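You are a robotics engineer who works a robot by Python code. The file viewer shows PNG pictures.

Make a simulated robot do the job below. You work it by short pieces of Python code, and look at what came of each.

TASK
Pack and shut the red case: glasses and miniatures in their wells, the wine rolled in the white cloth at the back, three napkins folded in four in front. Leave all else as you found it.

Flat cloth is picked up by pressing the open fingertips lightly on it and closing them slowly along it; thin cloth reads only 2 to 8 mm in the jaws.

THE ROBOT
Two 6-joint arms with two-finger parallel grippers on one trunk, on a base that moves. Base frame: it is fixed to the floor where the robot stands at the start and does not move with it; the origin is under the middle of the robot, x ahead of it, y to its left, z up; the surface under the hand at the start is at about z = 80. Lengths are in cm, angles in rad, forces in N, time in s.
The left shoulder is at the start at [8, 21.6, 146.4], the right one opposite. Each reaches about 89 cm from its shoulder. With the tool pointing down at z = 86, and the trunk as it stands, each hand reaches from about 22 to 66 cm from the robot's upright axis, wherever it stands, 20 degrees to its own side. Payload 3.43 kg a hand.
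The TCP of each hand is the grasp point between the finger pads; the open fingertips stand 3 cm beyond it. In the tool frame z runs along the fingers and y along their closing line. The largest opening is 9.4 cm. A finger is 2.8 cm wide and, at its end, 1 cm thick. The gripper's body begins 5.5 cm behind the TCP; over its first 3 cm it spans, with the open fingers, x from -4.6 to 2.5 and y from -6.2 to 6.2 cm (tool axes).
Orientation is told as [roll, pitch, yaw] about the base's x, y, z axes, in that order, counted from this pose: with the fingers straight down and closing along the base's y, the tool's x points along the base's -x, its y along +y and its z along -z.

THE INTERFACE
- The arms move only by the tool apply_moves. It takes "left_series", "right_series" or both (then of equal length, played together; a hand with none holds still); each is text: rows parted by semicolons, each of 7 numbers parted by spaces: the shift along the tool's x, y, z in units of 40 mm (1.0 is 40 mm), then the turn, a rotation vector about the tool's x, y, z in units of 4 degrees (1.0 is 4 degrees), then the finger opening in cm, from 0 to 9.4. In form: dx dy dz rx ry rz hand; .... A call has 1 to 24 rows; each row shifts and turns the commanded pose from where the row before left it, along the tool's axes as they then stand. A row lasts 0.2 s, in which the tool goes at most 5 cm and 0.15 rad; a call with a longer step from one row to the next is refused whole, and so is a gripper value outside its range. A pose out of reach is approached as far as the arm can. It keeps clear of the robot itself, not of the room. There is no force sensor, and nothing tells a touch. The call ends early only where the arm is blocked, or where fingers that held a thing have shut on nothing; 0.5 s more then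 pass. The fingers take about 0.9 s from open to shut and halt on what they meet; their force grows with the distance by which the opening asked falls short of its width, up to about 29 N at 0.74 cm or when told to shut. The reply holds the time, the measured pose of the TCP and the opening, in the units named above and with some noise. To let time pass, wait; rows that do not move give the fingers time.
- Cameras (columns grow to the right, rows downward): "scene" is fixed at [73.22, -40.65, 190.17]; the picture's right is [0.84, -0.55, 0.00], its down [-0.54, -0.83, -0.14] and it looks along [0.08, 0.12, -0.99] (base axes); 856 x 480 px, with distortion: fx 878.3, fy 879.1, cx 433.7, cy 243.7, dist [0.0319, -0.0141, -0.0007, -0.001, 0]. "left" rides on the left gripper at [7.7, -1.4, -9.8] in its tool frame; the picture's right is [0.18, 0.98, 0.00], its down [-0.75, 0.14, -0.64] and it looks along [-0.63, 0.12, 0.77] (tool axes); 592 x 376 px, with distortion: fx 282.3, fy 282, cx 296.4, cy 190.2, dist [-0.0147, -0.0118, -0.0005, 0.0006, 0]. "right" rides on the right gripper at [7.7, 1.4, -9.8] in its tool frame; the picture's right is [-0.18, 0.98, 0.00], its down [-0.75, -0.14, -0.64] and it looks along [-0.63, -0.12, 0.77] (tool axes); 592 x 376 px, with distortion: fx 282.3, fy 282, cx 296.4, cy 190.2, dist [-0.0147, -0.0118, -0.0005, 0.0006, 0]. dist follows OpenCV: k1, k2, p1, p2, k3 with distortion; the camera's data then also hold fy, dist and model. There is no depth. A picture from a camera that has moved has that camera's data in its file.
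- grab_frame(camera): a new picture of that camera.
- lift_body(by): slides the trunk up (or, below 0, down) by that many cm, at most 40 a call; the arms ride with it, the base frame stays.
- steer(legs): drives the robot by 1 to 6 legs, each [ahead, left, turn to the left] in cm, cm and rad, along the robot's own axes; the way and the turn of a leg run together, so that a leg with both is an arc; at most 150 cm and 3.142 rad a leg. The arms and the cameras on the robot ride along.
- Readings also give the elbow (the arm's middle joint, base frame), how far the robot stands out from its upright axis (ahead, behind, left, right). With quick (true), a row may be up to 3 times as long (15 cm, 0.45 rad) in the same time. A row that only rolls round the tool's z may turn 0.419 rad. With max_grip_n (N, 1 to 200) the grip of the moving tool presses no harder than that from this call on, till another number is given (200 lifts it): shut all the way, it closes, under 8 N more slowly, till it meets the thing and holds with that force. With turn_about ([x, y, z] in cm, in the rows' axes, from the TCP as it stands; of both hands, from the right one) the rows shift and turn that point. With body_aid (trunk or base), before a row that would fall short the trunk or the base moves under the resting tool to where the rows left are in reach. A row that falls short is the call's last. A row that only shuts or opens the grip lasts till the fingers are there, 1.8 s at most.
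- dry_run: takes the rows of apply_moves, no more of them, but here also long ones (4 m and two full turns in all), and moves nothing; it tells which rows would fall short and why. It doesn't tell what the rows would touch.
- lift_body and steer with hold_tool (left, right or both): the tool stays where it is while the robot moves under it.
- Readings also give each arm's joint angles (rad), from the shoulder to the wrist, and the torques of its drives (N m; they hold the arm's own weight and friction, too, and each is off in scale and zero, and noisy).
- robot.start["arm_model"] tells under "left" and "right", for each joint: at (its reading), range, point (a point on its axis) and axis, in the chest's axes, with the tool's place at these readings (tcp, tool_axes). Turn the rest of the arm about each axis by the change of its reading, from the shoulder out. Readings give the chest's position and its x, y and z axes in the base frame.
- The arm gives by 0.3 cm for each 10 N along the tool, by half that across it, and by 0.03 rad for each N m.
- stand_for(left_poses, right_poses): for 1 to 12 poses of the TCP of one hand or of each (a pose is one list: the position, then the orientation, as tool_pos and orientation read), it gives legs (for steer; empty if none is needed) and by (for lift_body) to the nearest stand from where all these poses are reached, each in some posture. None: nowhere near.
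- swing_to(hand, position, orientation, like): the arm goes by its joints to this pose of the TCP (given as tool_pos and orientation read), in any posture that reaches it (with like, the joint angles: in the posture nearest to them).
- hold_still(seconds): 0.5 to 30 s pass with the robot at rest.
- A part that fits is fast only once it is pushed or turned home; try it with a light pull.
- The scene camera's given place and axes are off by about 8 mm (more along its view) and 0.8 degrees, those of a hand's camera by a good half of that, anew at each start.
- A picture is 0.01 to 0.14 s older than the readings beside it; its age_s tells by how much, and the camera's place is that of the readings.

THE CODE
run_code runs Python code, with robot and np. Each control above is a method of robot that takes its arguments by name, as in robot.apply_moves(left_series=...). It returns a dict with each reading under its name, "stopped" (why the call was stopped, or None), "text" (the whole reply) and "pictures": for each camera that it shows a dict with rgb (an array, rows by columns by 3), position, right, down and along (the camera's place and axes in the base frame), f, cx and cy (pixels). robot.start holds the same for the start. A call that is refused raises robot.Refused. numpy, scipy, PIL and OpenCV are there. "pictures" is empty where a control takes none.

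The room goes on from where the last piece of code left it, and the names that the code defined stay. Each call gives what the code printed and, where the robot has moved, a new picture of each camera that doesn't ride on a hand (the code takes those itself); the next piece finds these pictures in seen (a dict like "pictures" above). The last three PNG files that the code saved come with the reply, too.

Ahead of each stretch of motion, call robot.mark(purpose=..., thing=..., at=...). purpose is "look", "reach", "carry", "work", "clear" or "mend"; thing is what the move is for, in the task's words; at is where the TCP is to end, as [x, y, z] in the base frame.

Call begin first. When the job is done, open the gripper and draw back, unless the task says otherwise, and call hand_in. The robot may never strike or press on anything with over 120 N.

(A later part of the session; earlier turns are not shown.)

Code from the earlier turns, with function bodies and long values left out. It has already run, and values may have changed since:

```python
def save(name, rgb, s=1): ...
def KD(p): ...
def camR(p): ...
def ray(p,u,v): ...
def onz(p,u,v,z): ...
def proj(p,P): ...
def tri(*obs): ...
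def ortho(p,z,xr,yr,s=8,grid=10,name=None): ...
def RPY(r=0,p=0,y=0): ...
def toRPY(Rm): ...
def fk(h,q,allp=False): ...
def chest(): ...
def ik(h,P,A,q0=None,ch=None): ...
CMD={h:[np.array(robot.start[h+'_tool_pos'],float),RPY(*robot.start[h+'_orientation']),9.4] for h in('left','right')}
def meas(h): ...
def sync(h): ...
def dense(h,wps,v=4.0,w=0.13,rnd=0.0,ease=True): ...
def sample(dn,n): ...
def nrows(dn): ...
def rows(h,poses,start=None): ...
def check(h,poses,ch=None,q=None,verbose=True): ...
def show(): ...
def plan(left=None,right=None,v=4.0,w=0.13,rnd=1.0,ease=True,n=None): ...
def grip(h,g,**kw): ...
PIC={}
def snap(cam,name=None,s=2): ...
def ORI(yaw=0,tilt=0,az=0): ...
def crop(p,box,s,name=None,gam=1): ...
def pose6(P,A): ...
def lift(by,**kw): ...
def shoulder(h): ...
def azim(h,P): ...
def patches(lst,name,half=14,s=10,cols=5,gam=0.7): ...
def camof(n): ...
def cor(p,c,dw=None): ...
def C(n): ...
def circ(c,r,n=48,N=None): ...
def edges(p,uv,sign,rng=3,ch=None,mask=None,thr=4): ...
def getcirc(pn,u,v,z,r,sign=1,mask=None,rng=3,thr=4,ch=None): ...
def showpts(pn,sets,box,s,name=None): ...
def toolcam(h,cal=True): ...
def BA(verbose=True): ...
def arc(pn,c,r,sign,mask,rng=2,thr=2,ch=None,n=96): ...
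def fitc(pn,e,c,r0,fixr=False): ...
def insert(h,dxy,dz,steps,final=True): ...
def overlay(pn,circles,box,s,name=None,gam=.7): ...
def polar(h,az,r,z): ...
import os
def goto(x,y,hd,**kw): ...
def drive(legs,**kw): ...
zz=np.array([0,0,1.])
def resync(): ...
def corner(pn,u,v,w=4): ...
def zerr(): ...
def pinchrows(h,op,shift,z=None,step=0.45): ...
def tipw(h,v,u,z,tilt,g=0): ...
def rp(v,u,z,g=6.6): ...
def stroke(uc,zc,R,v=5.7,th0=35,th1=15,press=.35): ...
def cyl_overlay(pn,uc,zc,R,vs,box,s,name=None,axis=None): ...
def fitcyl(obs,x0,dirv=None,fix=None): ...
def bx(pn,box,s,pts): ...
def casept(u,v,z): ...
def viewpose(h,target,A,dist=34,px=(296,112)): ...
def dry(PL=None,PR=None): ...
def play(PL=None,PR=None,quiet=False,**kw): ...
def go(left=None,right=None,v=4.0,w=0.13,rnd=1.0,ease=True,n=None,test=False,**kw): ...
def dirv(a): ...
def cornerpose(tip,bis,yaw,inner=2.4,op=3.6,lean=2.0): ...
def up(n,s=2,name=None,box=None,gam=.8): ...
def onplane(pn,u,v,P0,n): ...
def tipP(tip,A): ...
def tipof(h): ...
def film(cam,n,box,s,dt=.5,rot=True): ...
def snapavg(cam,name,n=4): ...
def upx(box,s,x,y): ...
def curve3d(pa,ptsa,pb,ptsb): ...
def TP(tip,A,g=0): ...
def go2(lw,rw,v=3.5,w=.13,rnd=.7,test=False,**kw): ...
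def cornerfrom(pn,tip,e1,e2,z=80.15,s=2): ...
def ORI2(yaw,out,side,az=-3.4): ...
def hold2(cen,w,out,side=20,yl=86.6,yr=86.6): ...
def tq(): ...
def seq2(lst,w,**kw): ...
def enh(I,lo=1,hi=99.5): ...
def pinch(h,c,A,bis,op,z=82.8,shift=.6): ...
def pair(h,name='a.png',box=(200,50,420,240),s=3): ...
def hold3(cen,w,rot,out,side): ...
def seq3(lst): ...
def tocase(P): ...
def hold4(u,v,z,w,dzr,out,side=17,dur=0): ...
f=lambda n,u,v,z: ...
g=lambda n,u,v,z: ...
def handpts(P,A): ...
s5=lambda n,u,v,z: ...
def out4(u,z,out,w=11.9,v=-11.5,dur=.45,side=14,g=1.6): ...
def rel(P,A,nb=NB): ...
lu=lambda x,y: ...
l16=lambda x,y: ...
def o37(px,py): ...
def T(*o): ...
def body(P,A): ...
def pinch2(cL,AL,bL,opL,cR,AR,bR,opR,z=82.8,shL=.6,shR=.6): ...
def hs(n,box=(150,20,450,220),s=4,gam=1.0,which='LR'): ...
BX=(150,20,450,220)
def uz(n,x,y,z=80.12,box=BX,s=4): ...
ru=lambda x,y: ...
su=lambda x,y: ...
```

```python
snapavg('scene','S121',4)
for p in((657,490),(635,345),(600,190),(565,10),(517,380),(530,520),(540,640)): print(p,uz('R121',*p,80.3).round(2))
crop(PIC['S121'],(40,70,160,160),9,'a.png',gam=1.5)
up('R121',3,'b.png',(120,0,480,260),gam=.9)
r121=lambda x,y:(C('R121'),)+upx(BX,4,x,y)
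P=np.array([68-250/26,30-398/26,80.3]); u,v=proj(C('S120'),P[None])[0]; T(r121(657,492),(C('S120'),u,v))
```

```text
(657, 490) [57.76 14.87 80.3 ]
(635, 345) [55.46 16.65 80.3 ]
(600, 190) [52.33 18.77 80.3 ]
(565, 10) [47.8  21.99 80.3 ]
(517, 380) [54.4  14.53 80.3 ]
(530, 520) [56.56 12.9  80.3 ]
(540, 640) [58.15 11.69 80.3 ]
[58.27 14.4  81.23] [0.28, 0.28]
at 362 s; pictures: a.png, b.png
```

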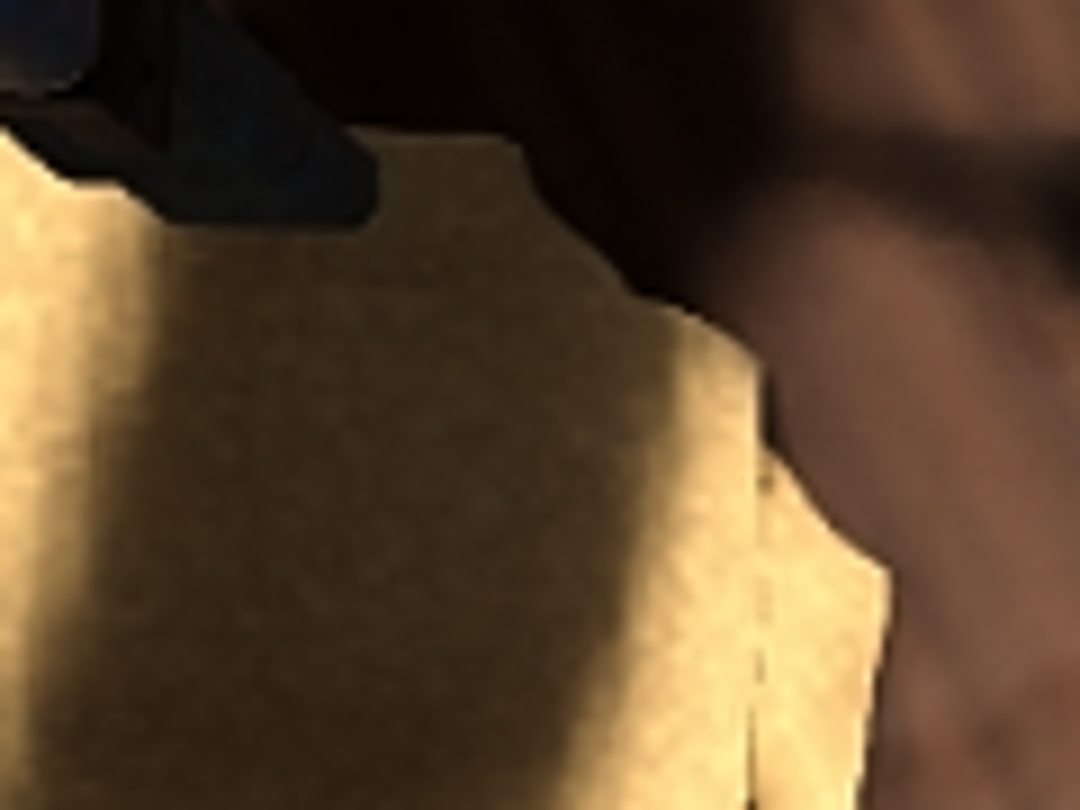

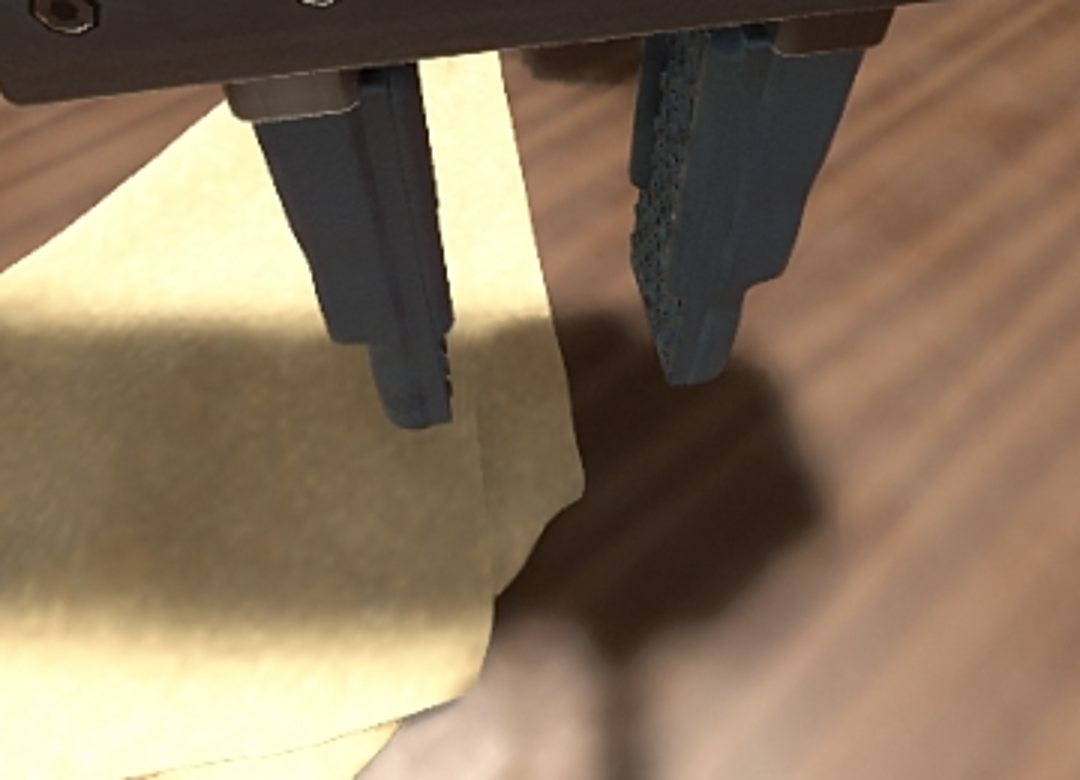

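```python
bR=-124
cR,AR=cornerpose(np.array([55.7,16.3]),bR,146,2.1,3.6,lean=3.5)
robot.mark(purpose='reach',thing='beige napkin',at=list(cR+zz*82.8))
go(right=[(cR+zz*85.5,AR,3.6),(cR+zz*83.8,AR,3.6)],v=2.2,rnd=.3,quiet=True)
go(right=[(cR+zz*82.75,AR,3.6)],v=.5,rnd=0,quiet=True); print(zerr())
hs(122,which='R'); os.replace('b.png','a.png')
play(None,pinchrows('right',3.6,dirv(bR)*1.1,82.7),quiet=True); print(meas('right')[2])
hs(123,which='R')
```

```text
([0.13, 0.38], [4.56, 18.95])
0.0
at 367 s; pictures: scene, a.png, b.png
```

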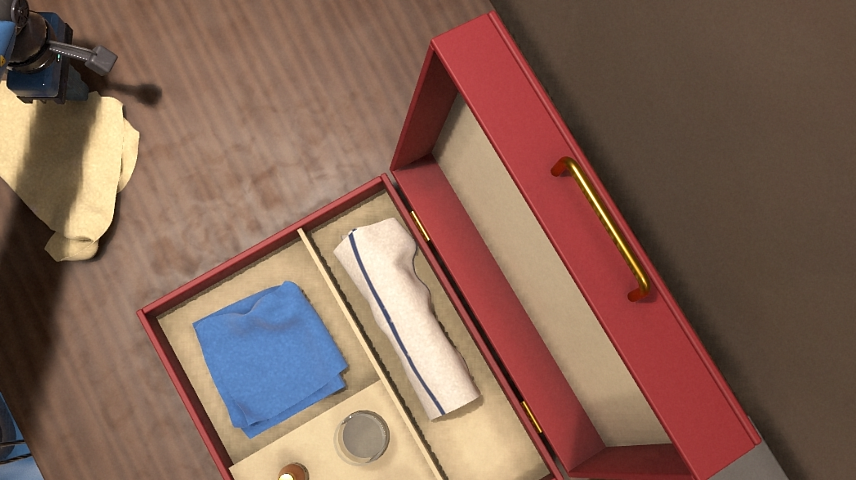

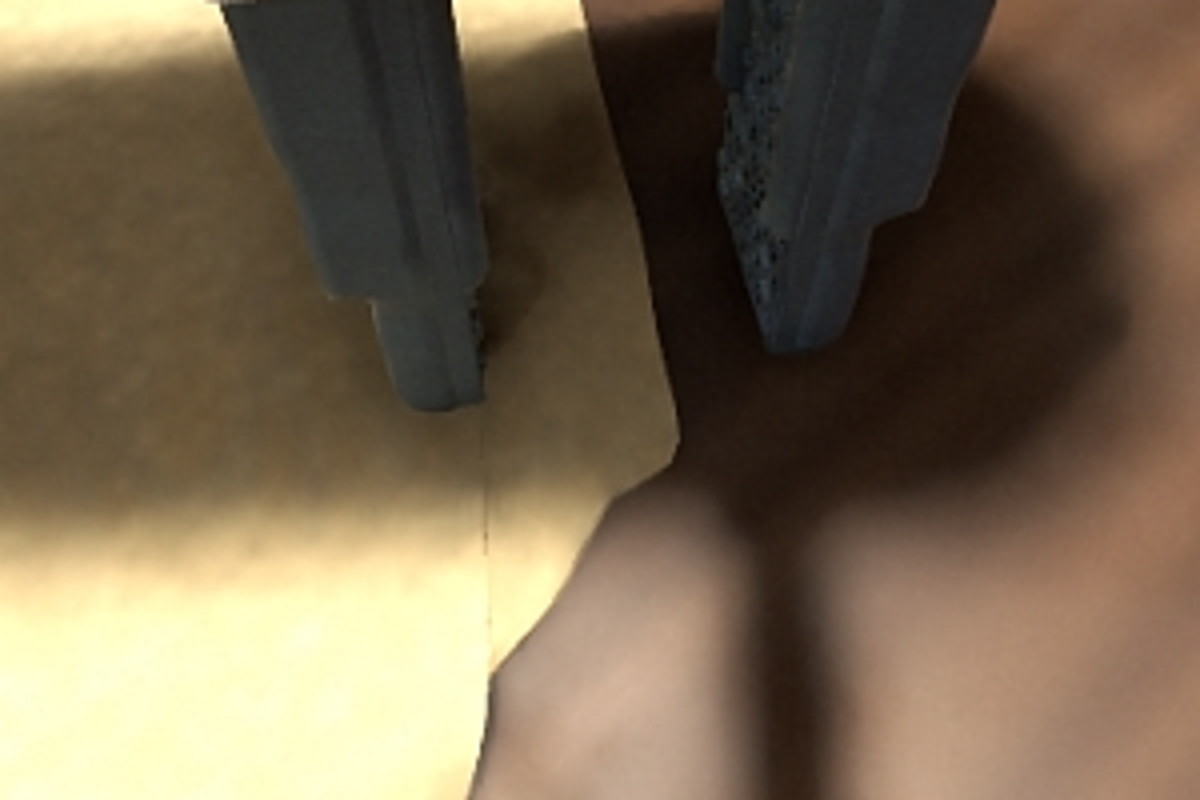

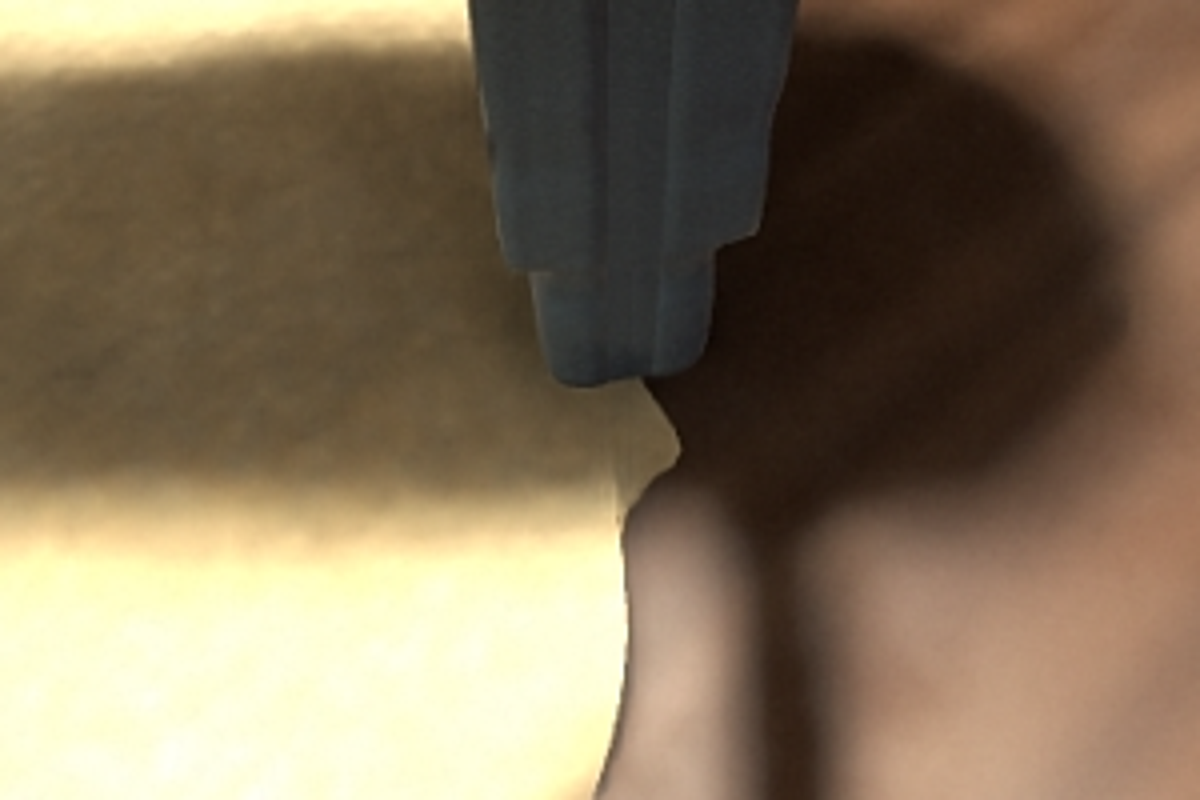

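```python
P,A,_=CMD['right']
robot.mark(purpose='mend',thing='beige napkin',at=[59.5,9.5,89])
go(right=[(np.r_[P[:2],84.5],A,0.0),(np.array([60,10,89.5]),ORI(110),4.4)],v=2.0,rnd=0.4)
snapavg('right','R124',3); up('R124',4,'b.png',BX,gam=1.2); snapavg('scene','S124',4); crop(PIC['S124'],(40,60,180,200),7,'a.png',gam=1.5)
```

```text
left [40.66 26.86 86.26] [-16.9  -1.6 -99.7] g 0.14 err [-0.02 -0.09  0.09] 0.006 q [0.304, -0.265, 0.0, 1.958, -0.103, -1.97, -2.025]
right [60.07  9.93 89.55] [-2.000e-01 -1.000e-01  1.097e+02] g 4.4 err [ 0.07 -0.07  0.05] 0.006 q [-0.733, 0.497, 0.0, 1.143, 0.0, -1.637, -1.232]
t 368.7 base [12.4, -1.23, -0.05] chest [12.4, -1.3, 141.64] stopped None
at 369 s; pictures: scene, b.png, a.png
```

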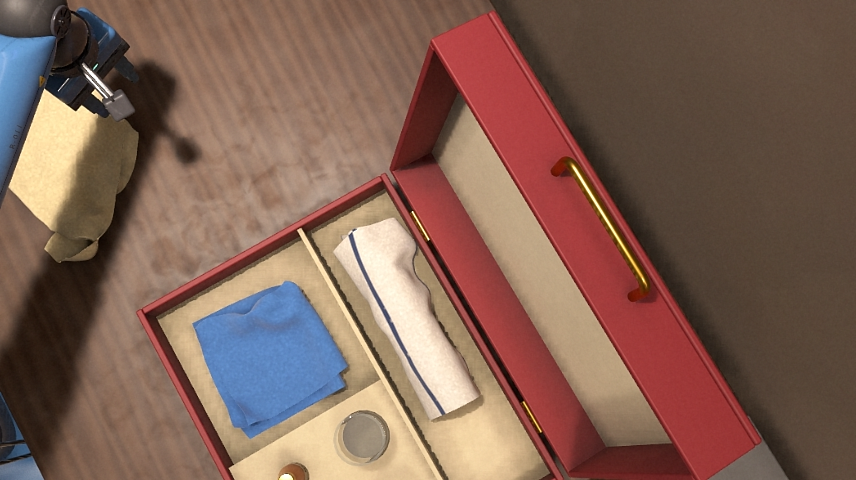

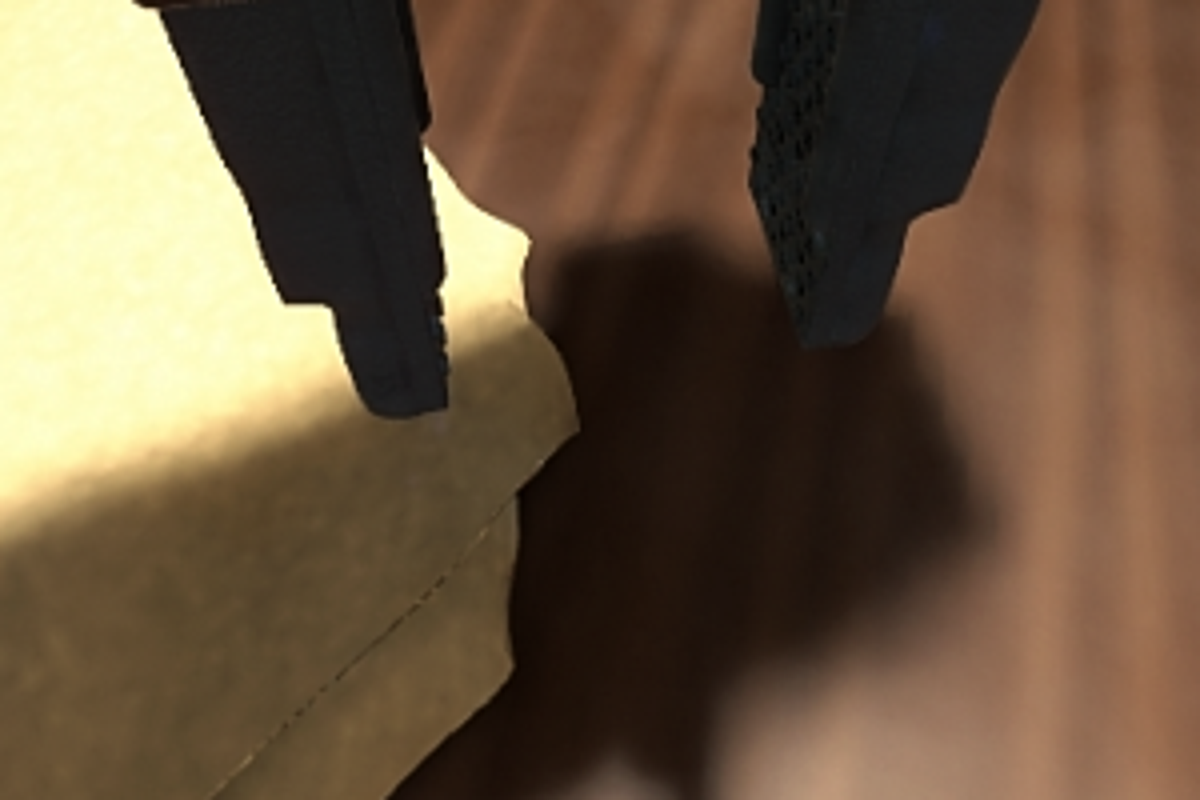

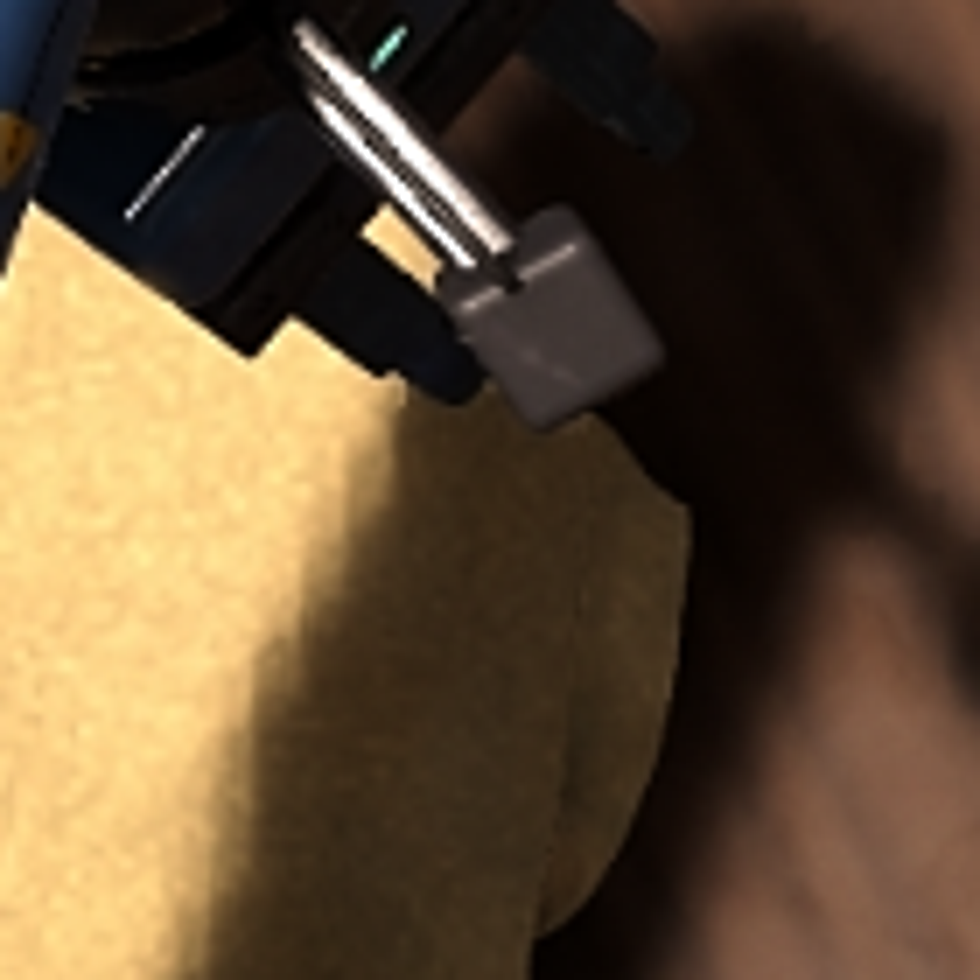

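```python
for p in((530,240),(525,300),(517,490),(513,665),(545,328),(568,370),(578,430),(430,600),(250,765),(450,330)): print(p,uz('R124',*p,81.0).round(2))
up('R124',10,'b.png',(280,70,380,180),gam=.8)
```

```text
(530, 240) [57.81 14.02 81.  ]
(525, 300) [58.   12.68 81.  ]
(517, 490) [58.63  9.08 81.  ]
(513, 665) [59.15  6.4  81.  ]
(545, 328) [58.48 12.16 81.  ]
(568, 370) [59.06 11.39 81.  ]
(578, 430) [59.44 10.29 81.  ]
(430, 600) [57.66  7.12 81.  ]
(250, 765) [55.7   4.45 81.  ]
(450, 330) [56.77 11.83 81.  ]
at 369 s; pictures: b.png
```

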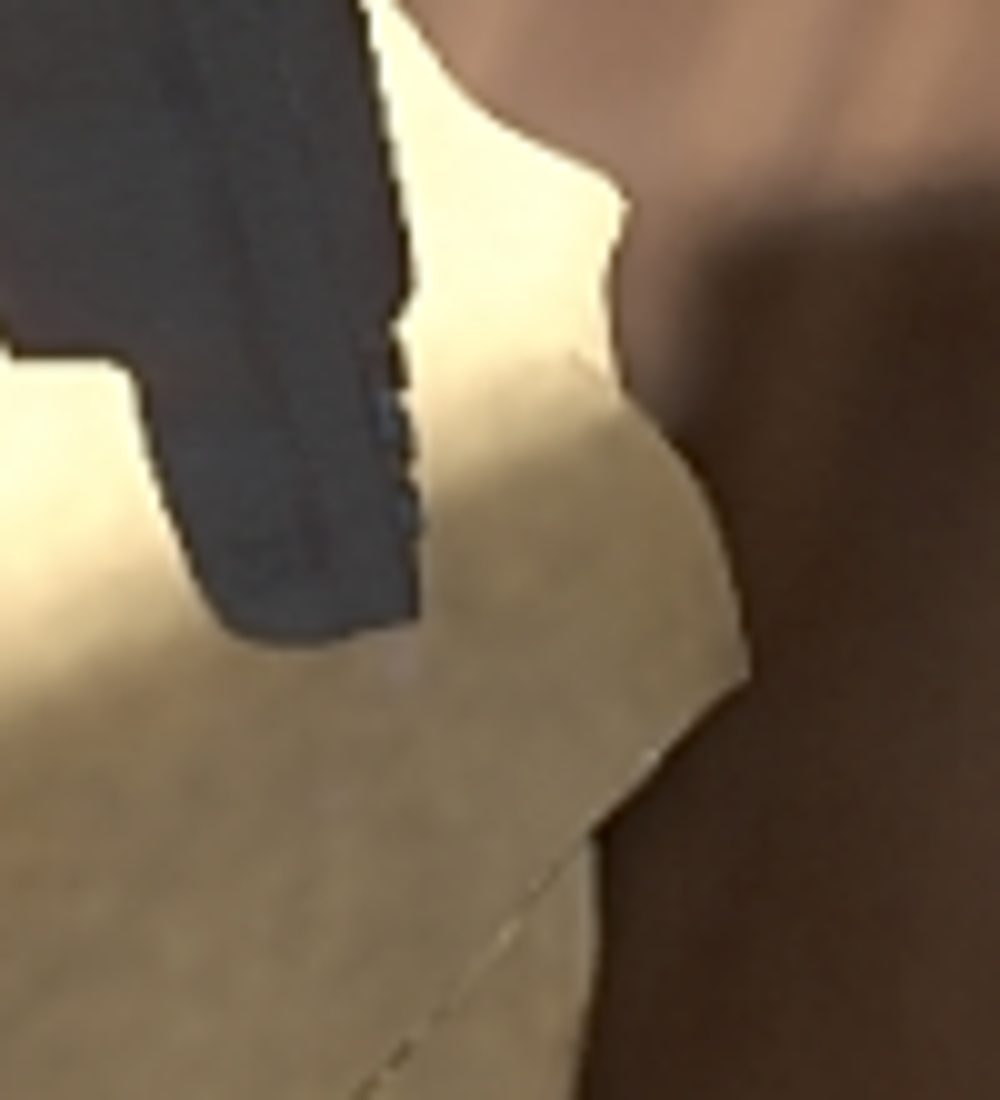

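```python
robot.mark(purpose='reach',thing='beige napkin',at=[50,-2,90])
go(right=[(np.array([49.5,-3,90.5]),ORI2(50,0,5),4.6)],v=3.5)
snapavg('right','R125',3); up('R125',4,'b.png',BX,gam=1.5); ortho(C('S121'),80.8,(38,62),(-8,18),36,2,'a.png')
```

```text
left [40.67 26.87 86.25] [-16.9  -1.6 -99.7] g 0.14 err [-0.01 -0.08  0.08] 0.006 q [0.304, -0.265, 0.0, 1.958, -0.103, -1.97, -2.025]
right [49.54 -3.05 90.5 ] [ 3.2 -4.3 49.7] g 4.7 err [ 0.04 -0.05  0.  ] 0.007 q [-0.595, 0.0, 0.0, 1.861, 0.079, -1.806, -0.304]
t 371.2 base [12.4, -1.23, -0.05] chest [12.41, -1.29, 141.64] stopped None
at 371 s; pictures: scene, b.png, a.png
```

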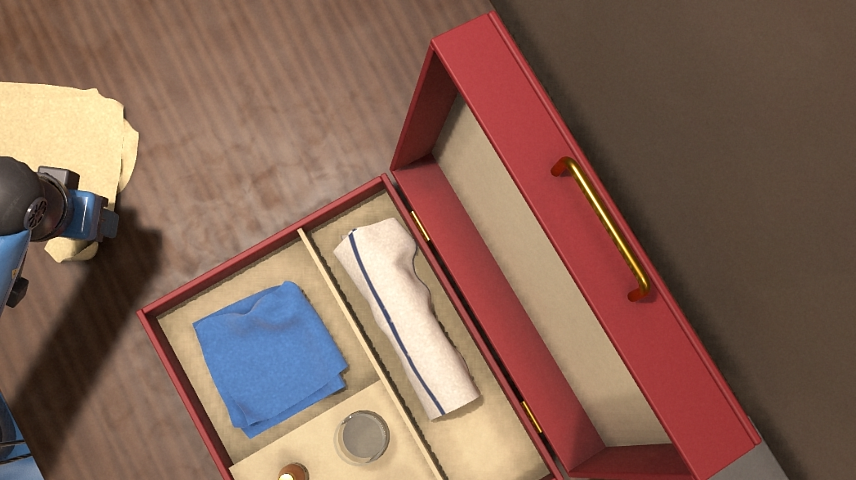

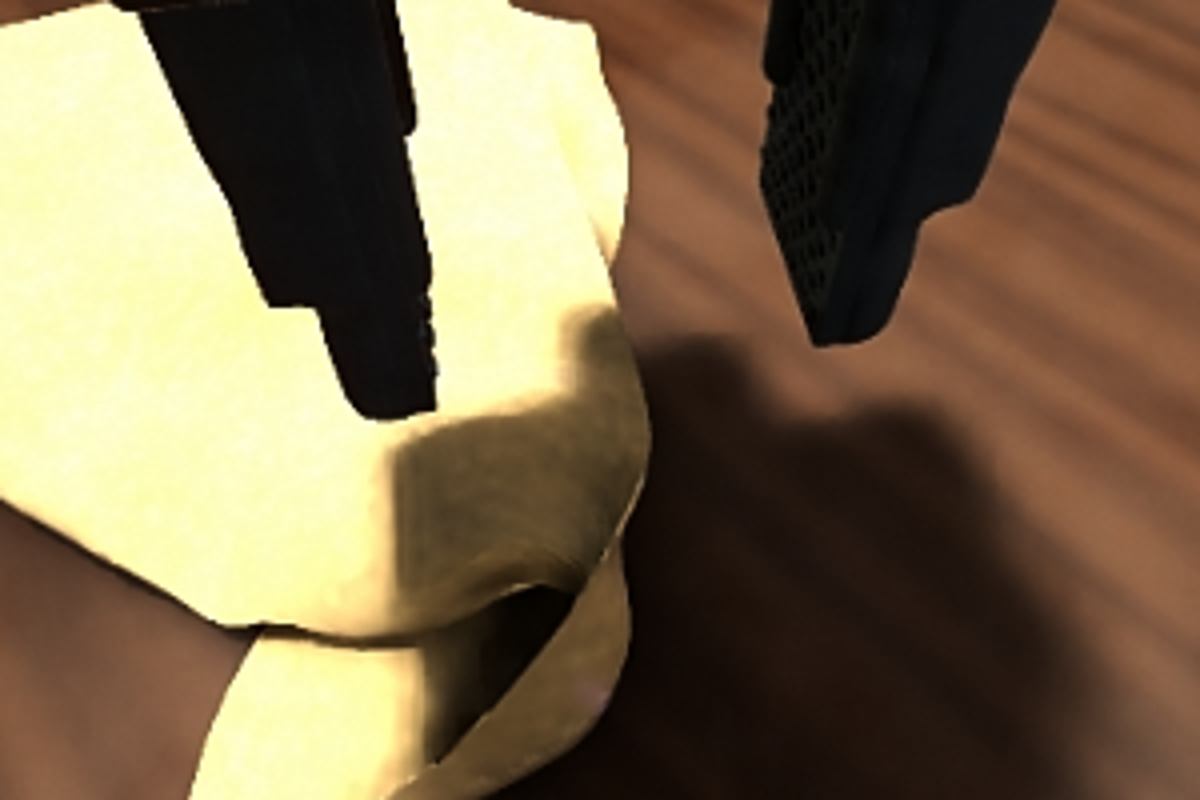

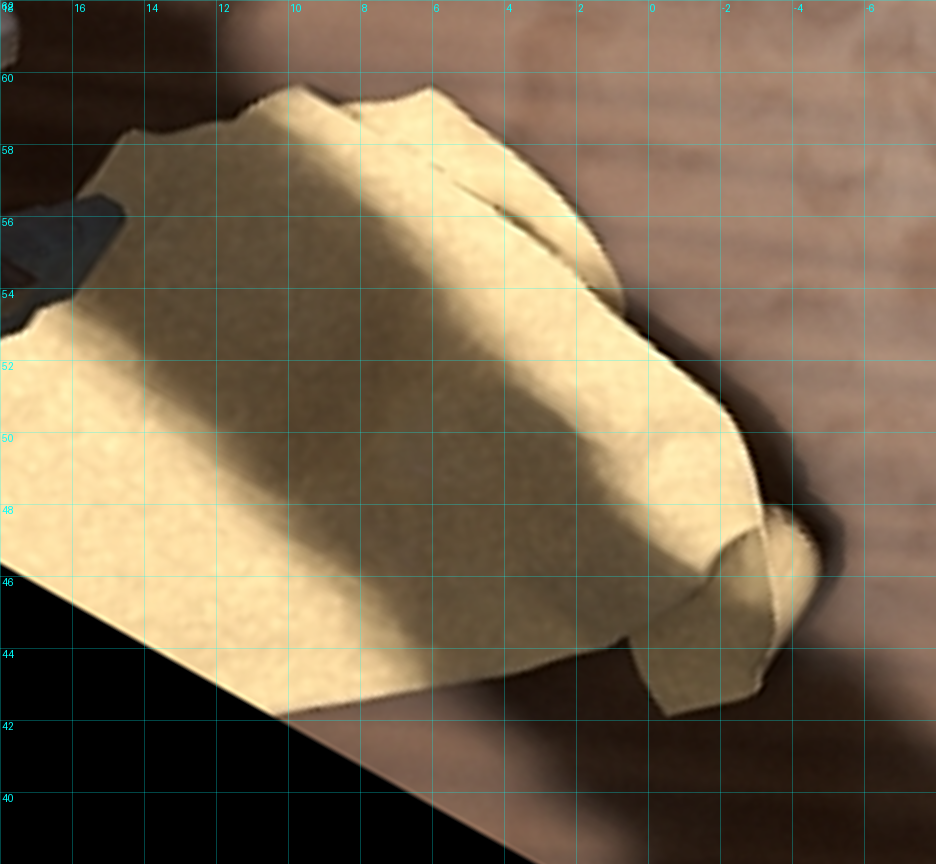

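```python
def oS(n,px,py,z=80.8,x1=62,y1=18,s=36):
    P=np.array([x1-py/s,y1-px/s,z]); return tuple(proj(C(n),P[None])[0])
curve3d('R125',[upx(BX,4,*p) for p in((585,210),(612,280),(640,370),(650,440),(635,505),(600,565),(520,670))],'S121',[oS('S121',*p) for p in((500,205),(590,288),(650,340),(725,405),(755,470),(765,525),(778,620),(762,690))])
```

```text
[54.7  2.8 79.9] 0.0 0.65
[53.2  0.8 80.6] 0.02 1.53
[51.6 -1.2 81.1] 0.02 2.53
[50.7 -2.1 80.8] 0.01 3.0
[49.5 -2.8 81. ] 0.0 3.71
[48.7 -2.6 79.7] 0.01 4.0
[47.  -1.7 76.5] 0.0 4.65
at 371 s; pictures: none, as the robot has not moved
```

```python
bR=130
cR,AR=cornerpose(np.array([50.7,-2.3]),bR,40,2.9,4.7,lean=1.5)
robot.mark(purpose='reach',thing='beige napkin',at=list(cR+zz*82.9))
go(right=[(cR+zz*87,AR,4.7),(cR+zz*83.6,AR,4.7)],v=2.2,rnd=.3,quiet=True)
hs(126,which='R',gam=1.3); print(zerr())
```

```text
([0.09, -0.04], [5.27, 10.13])
at 373 s; pictures: scene, b.png
```

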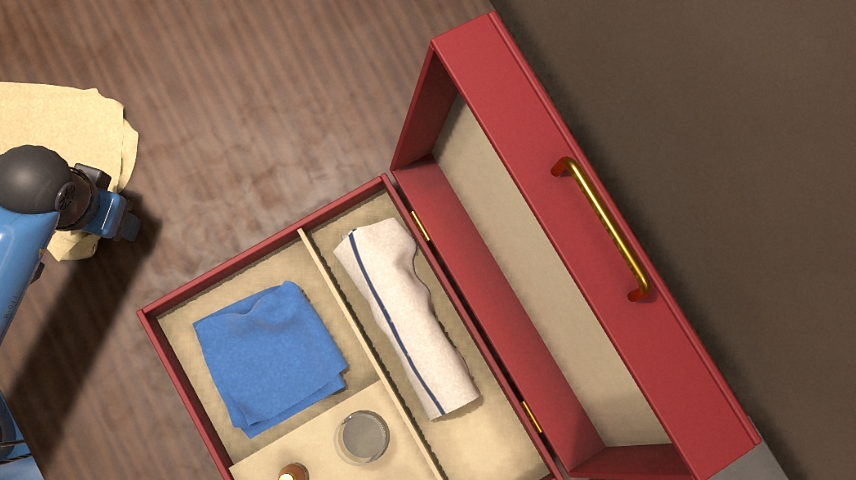

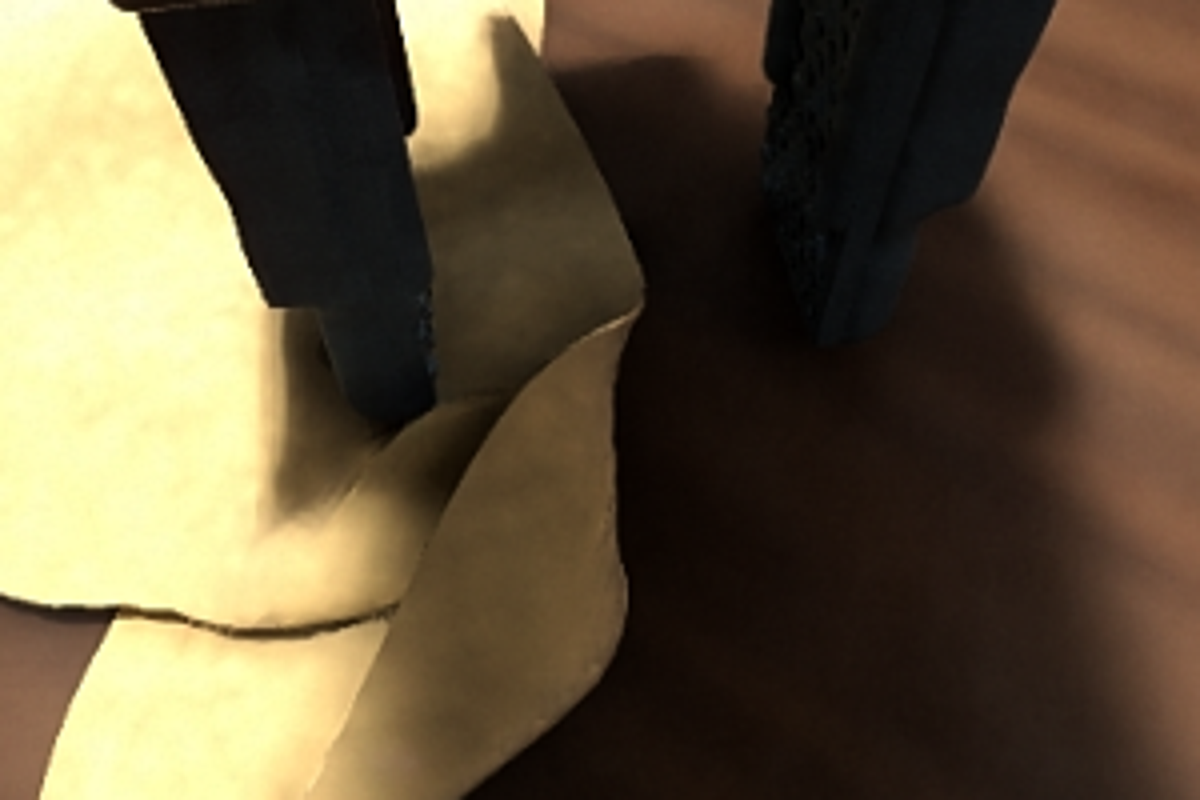

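```python
play(None,pinchrows('right',4.7,dirv(bR)*1.0+dirv(40)*.5,83.45,step=.7),quiet=True); print(meas('right')[2])
hs(127,which='R',gam=1.3)
```

```text
0.18
at 375 s; pictures: scene, b.png
```

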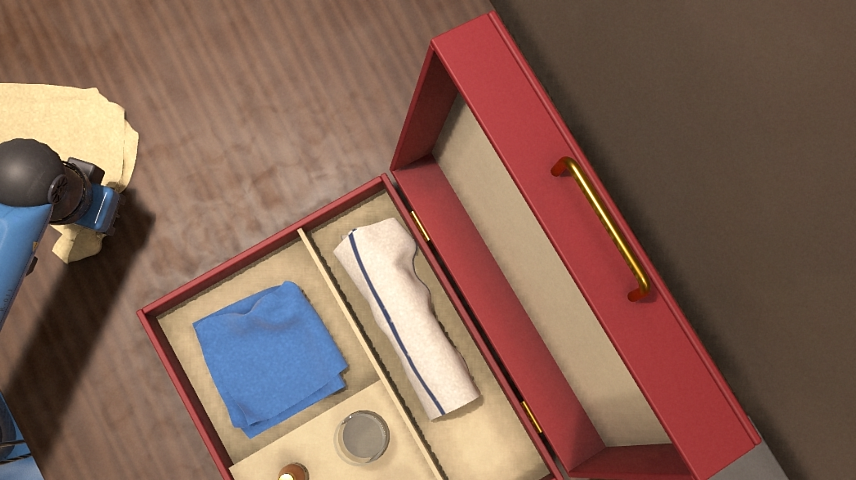

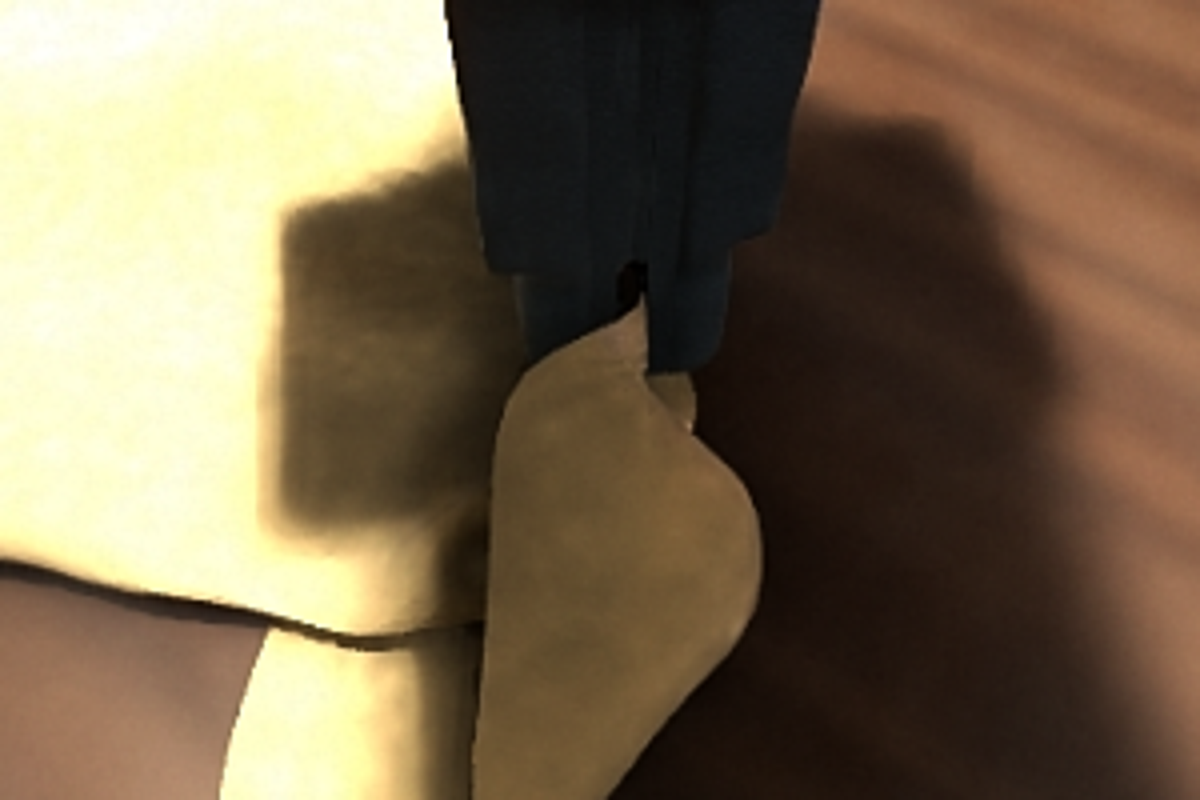

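```python
robot.mark(purpose='work',thing='beige napkin',at=[56,8,113])
lift(6); resync()
def holdAR(cen,w,rot,out,side,yl=-95,yr=60):
    e=dirv(86.6+rot); cen=np.array(cen,float)
    return TP(cen+e*w/2,ORI2(yl,out,-side)),TP(cen-e*w/2,ORI2(yr,out,side))
W=[holdAR((51,11,99),29.3,12,5,6),holdAR((57,8,110),29.3,3,22,14)]
go2([a for a,b in W],[b for a,b in W],v=3.2)
snapavg('scene','S128',2); crop(PIC['S128'],(0,0,360,320),3,'c.png',gam=1.2)
hs(128,(0,0,592,376),2)
```

```text
left [40.64 26.86 92.25] [-16.9  -1.6 -99.7] g 0.14 err [0. 0. 0.] 0.0 q [0.304, -0.267, 0.0, 1.958, -0.103, -1.97, -2.025]
right [50.2  -0.86 89.43] [ 1.6 -0.2 39.8] g 0.18 err [0. 0. 0.] 0.0 q [-0.661, 0.07, 0.0, 1.56, 0.028, -1.63, -0.08]
t 375.8 base [12.4, -1.23, -0.05] chest [12.39, -1.3, 147.64] stopped None
10 rows; tip distance [29.2 29.6] left hand would fall short: row 7 (row 7: joint 5 at its end (1 is at the shoulder); short by 1.2 cm and 0.017 rad; no clear posture reaches the last pose from here; it does with the base 0.0 cm ahead and 10.0 to the left; it does with the tool turned by [0.244, -0.017, 0.105] rad about the base axes; with body_aid the robot looks for a place from which the rows are in reach)
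Traceback (most recent call last):
  File "code150", line 7, in <module>
    go2([a for a,b in W],[b for a,b in W],v=3.2)
    ~~~^^^^^^^^^^^^^^^^^^^^^^^^^^^^^^^^^^^^^^^^^
  File "code81", line 13, in go2
    if 'fall short' in t: raise RuntimeError('unreachable')
                          ^^^^^^^^^^^^^^^^^^^^^^^^^^^^^^^^^
RuntimeError: unreachable
at 376 s; pictures: scene
```

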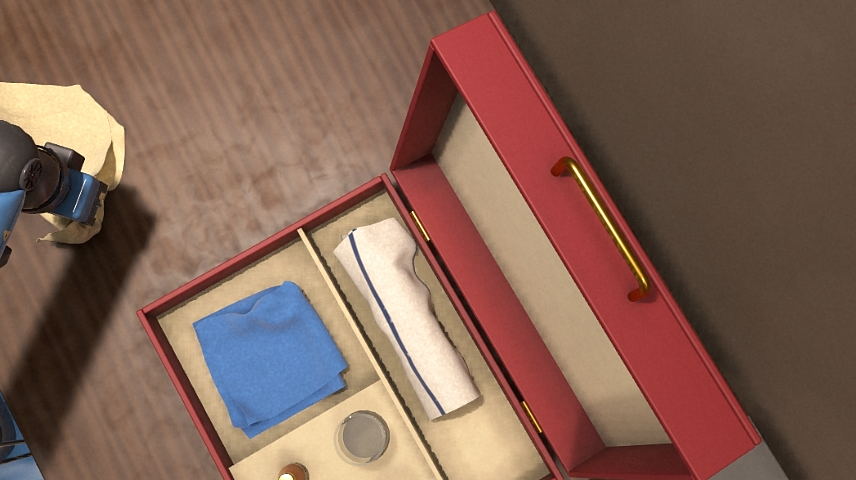

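```python
W=[holdAR((52,10,98),29.3,10,12,6),holdAR((57,7,110),29.3,3,27,12)]
go2([a for a,b in W],[b for a,b in W],v=3.2)
snapavg('scene','S128',2); crop(PIC['S128'],(0,0,360,320),3,'c.png',gam=1.2)
hs(128,(0,0,592,376),2)
```

```text
10 rows; tip distance [29.2 29.6] every row is in reach
left [ 55.83  22.42 112.61] [  27.5  -10.  -100.4] g 0.14 err [ 0.02  0.07 -0.  ] 0.005 q [0.332, -0.068, 0.0, 2.403, 0.377, -1.934, -1.784]
right [ 55.52  -8.2  112.7 ] [-20.2 -21.5  66.7] g 0.18 err [-0.01 -0.01  0.09] 0.004 q [-0.449, 0.0, 0.0, 2.332, -0.012, -1.824, -0.703]
t 378.5 base [12.4, -1.23, -0.05] chest [12.38, -1.32, 147.64] stopped None
at 380 s; pictures: scene, c.png, a.png, b.png
```

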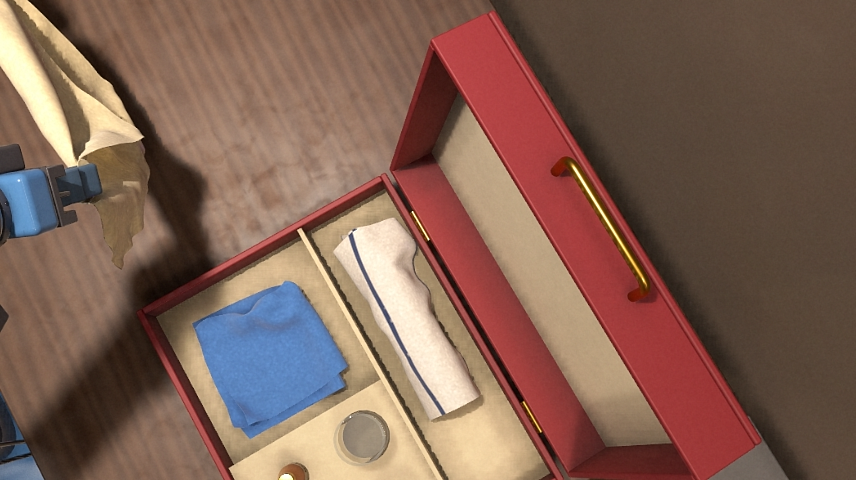

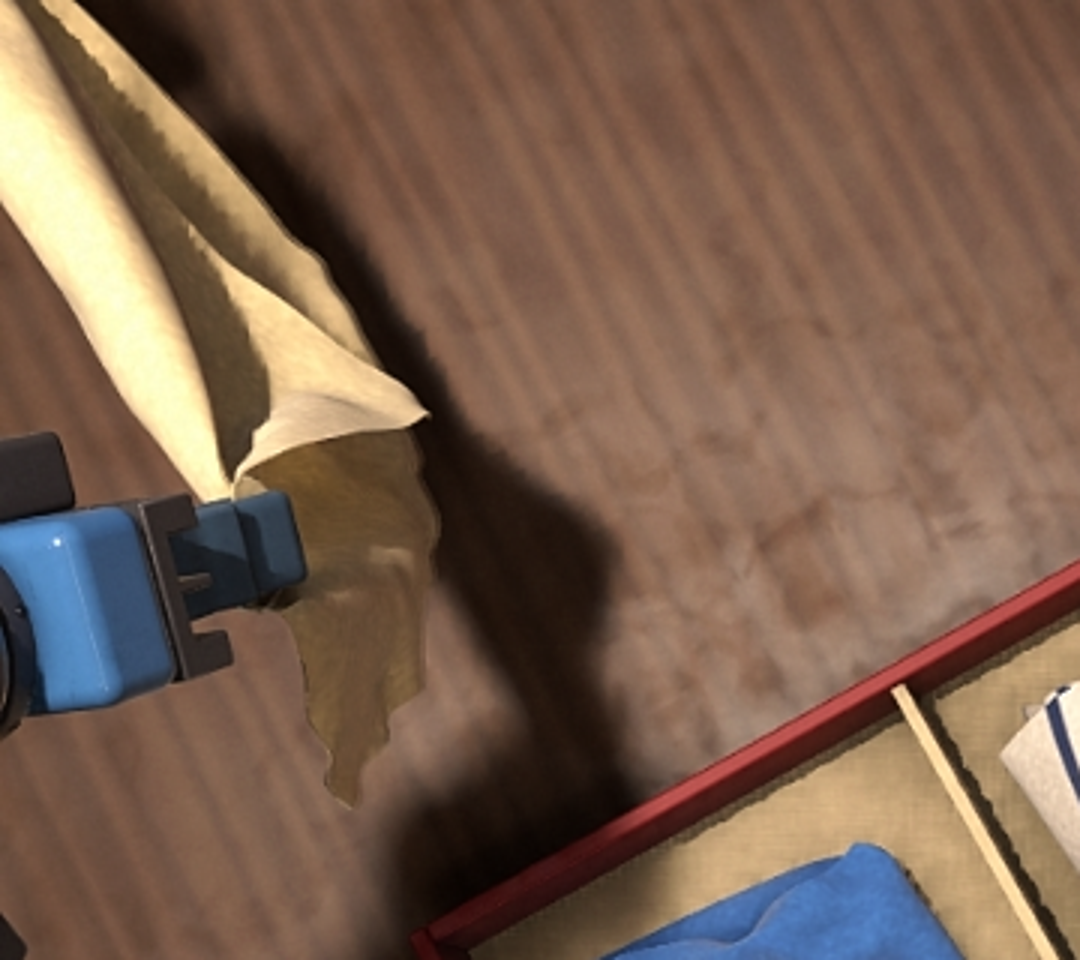

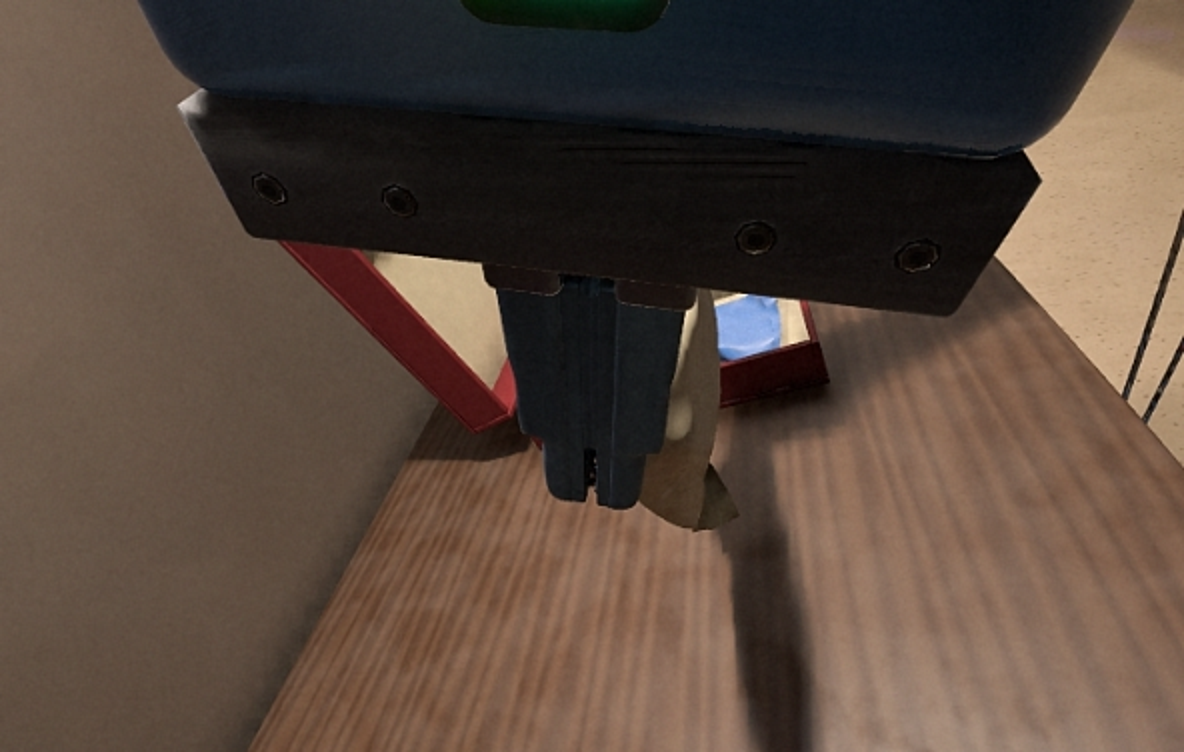

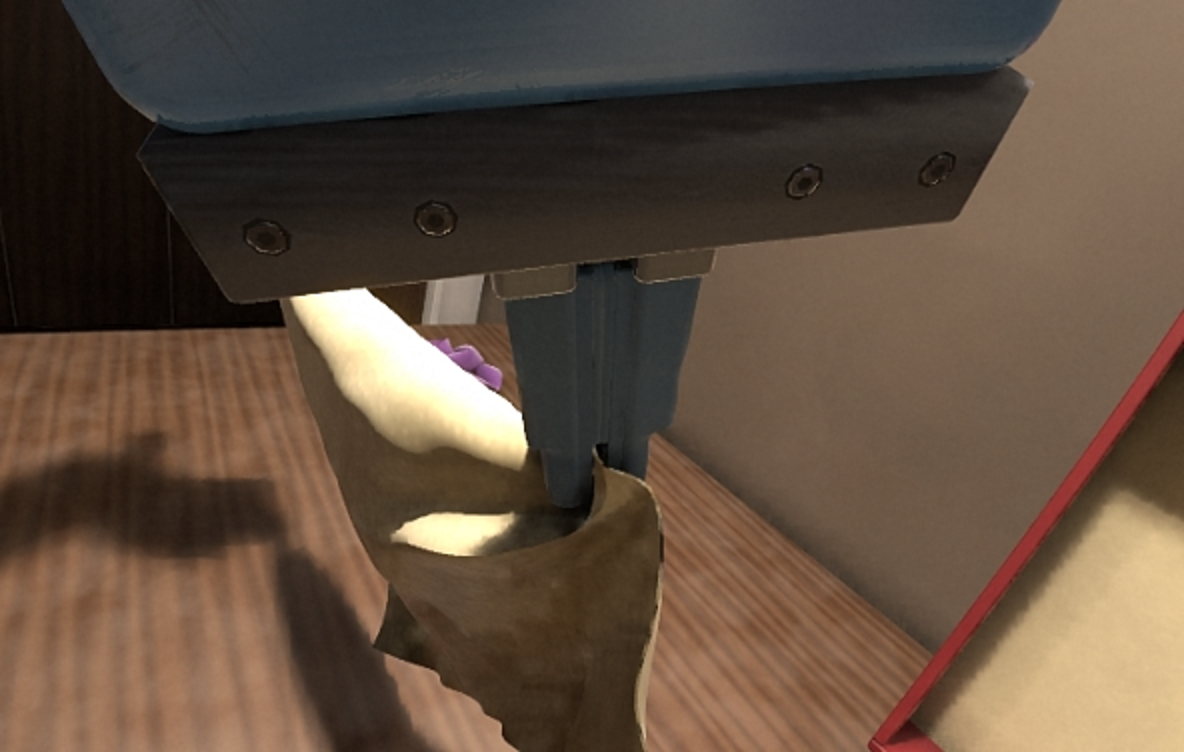

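```python
FB=(0,0,592,376)
def U(n,x,y,box=FB,s=2): return (C(n),)+upx(box,s,x,y)
Bt=T(U('L128',737,515),U('R128',375,645))
print(onz(C('S128'),428/3,415/3,100).round(1),onz(C('S128'),352/3,805/3,97).round(1))
```

```text
[58.37  5.23 87.1 ] [0.2, 0.2]
[ 62.1  -2.9 100. ] [ 52.2 -12.4  97. ]
at 380 s; pictures: none, as the robot has not moved
```

```python
robot.mark(purpose='work',thing='beige napkin',at=[72,8,89])
W=[holdAR((52,8,104.5),29.3,0,25,10),holdAR((53,8,102),29.3,0,22,10),holdAR((59,8,99.5),29.3,0,20,10),holdAR((66,8,93.5),29.3,0,18,8),holdAR((73,8,86),29.3,0,18,6)]
go2([a for a,b in W],[b for a,b in W],v=2.8,rnd=.5)
snapavg('scene','S129',2); crop(PIC['S129'],(0,0,360,320),3,'c.png',gam=1.2)
```

```text
15 rows; tip distance [29.3 29.3] every row is in reach
left [72.95 22.99 88.81] [ 18.4  -5.5 -96.9] g 0.14 err [-0.02 -0.   -0.03] 0.006 q [0.176, 0.3, 0.0, 1.199, 0.176, -1.215, -1.841]
right [71.12 -6.94 88.88] [-13.7 -13.3  62.5] g 0.18 err [-0.07 -0.06  0.04] 0.003 q [-0.358, 0.365, 0.0, 1.107, -0.012, -1.14, -0.75]
t 383.4 base [12.4, -1.23, -0.05] chest [12.4, -1.31, 147.64] stopped None
at 384 s; pictures: scene, c.png
```

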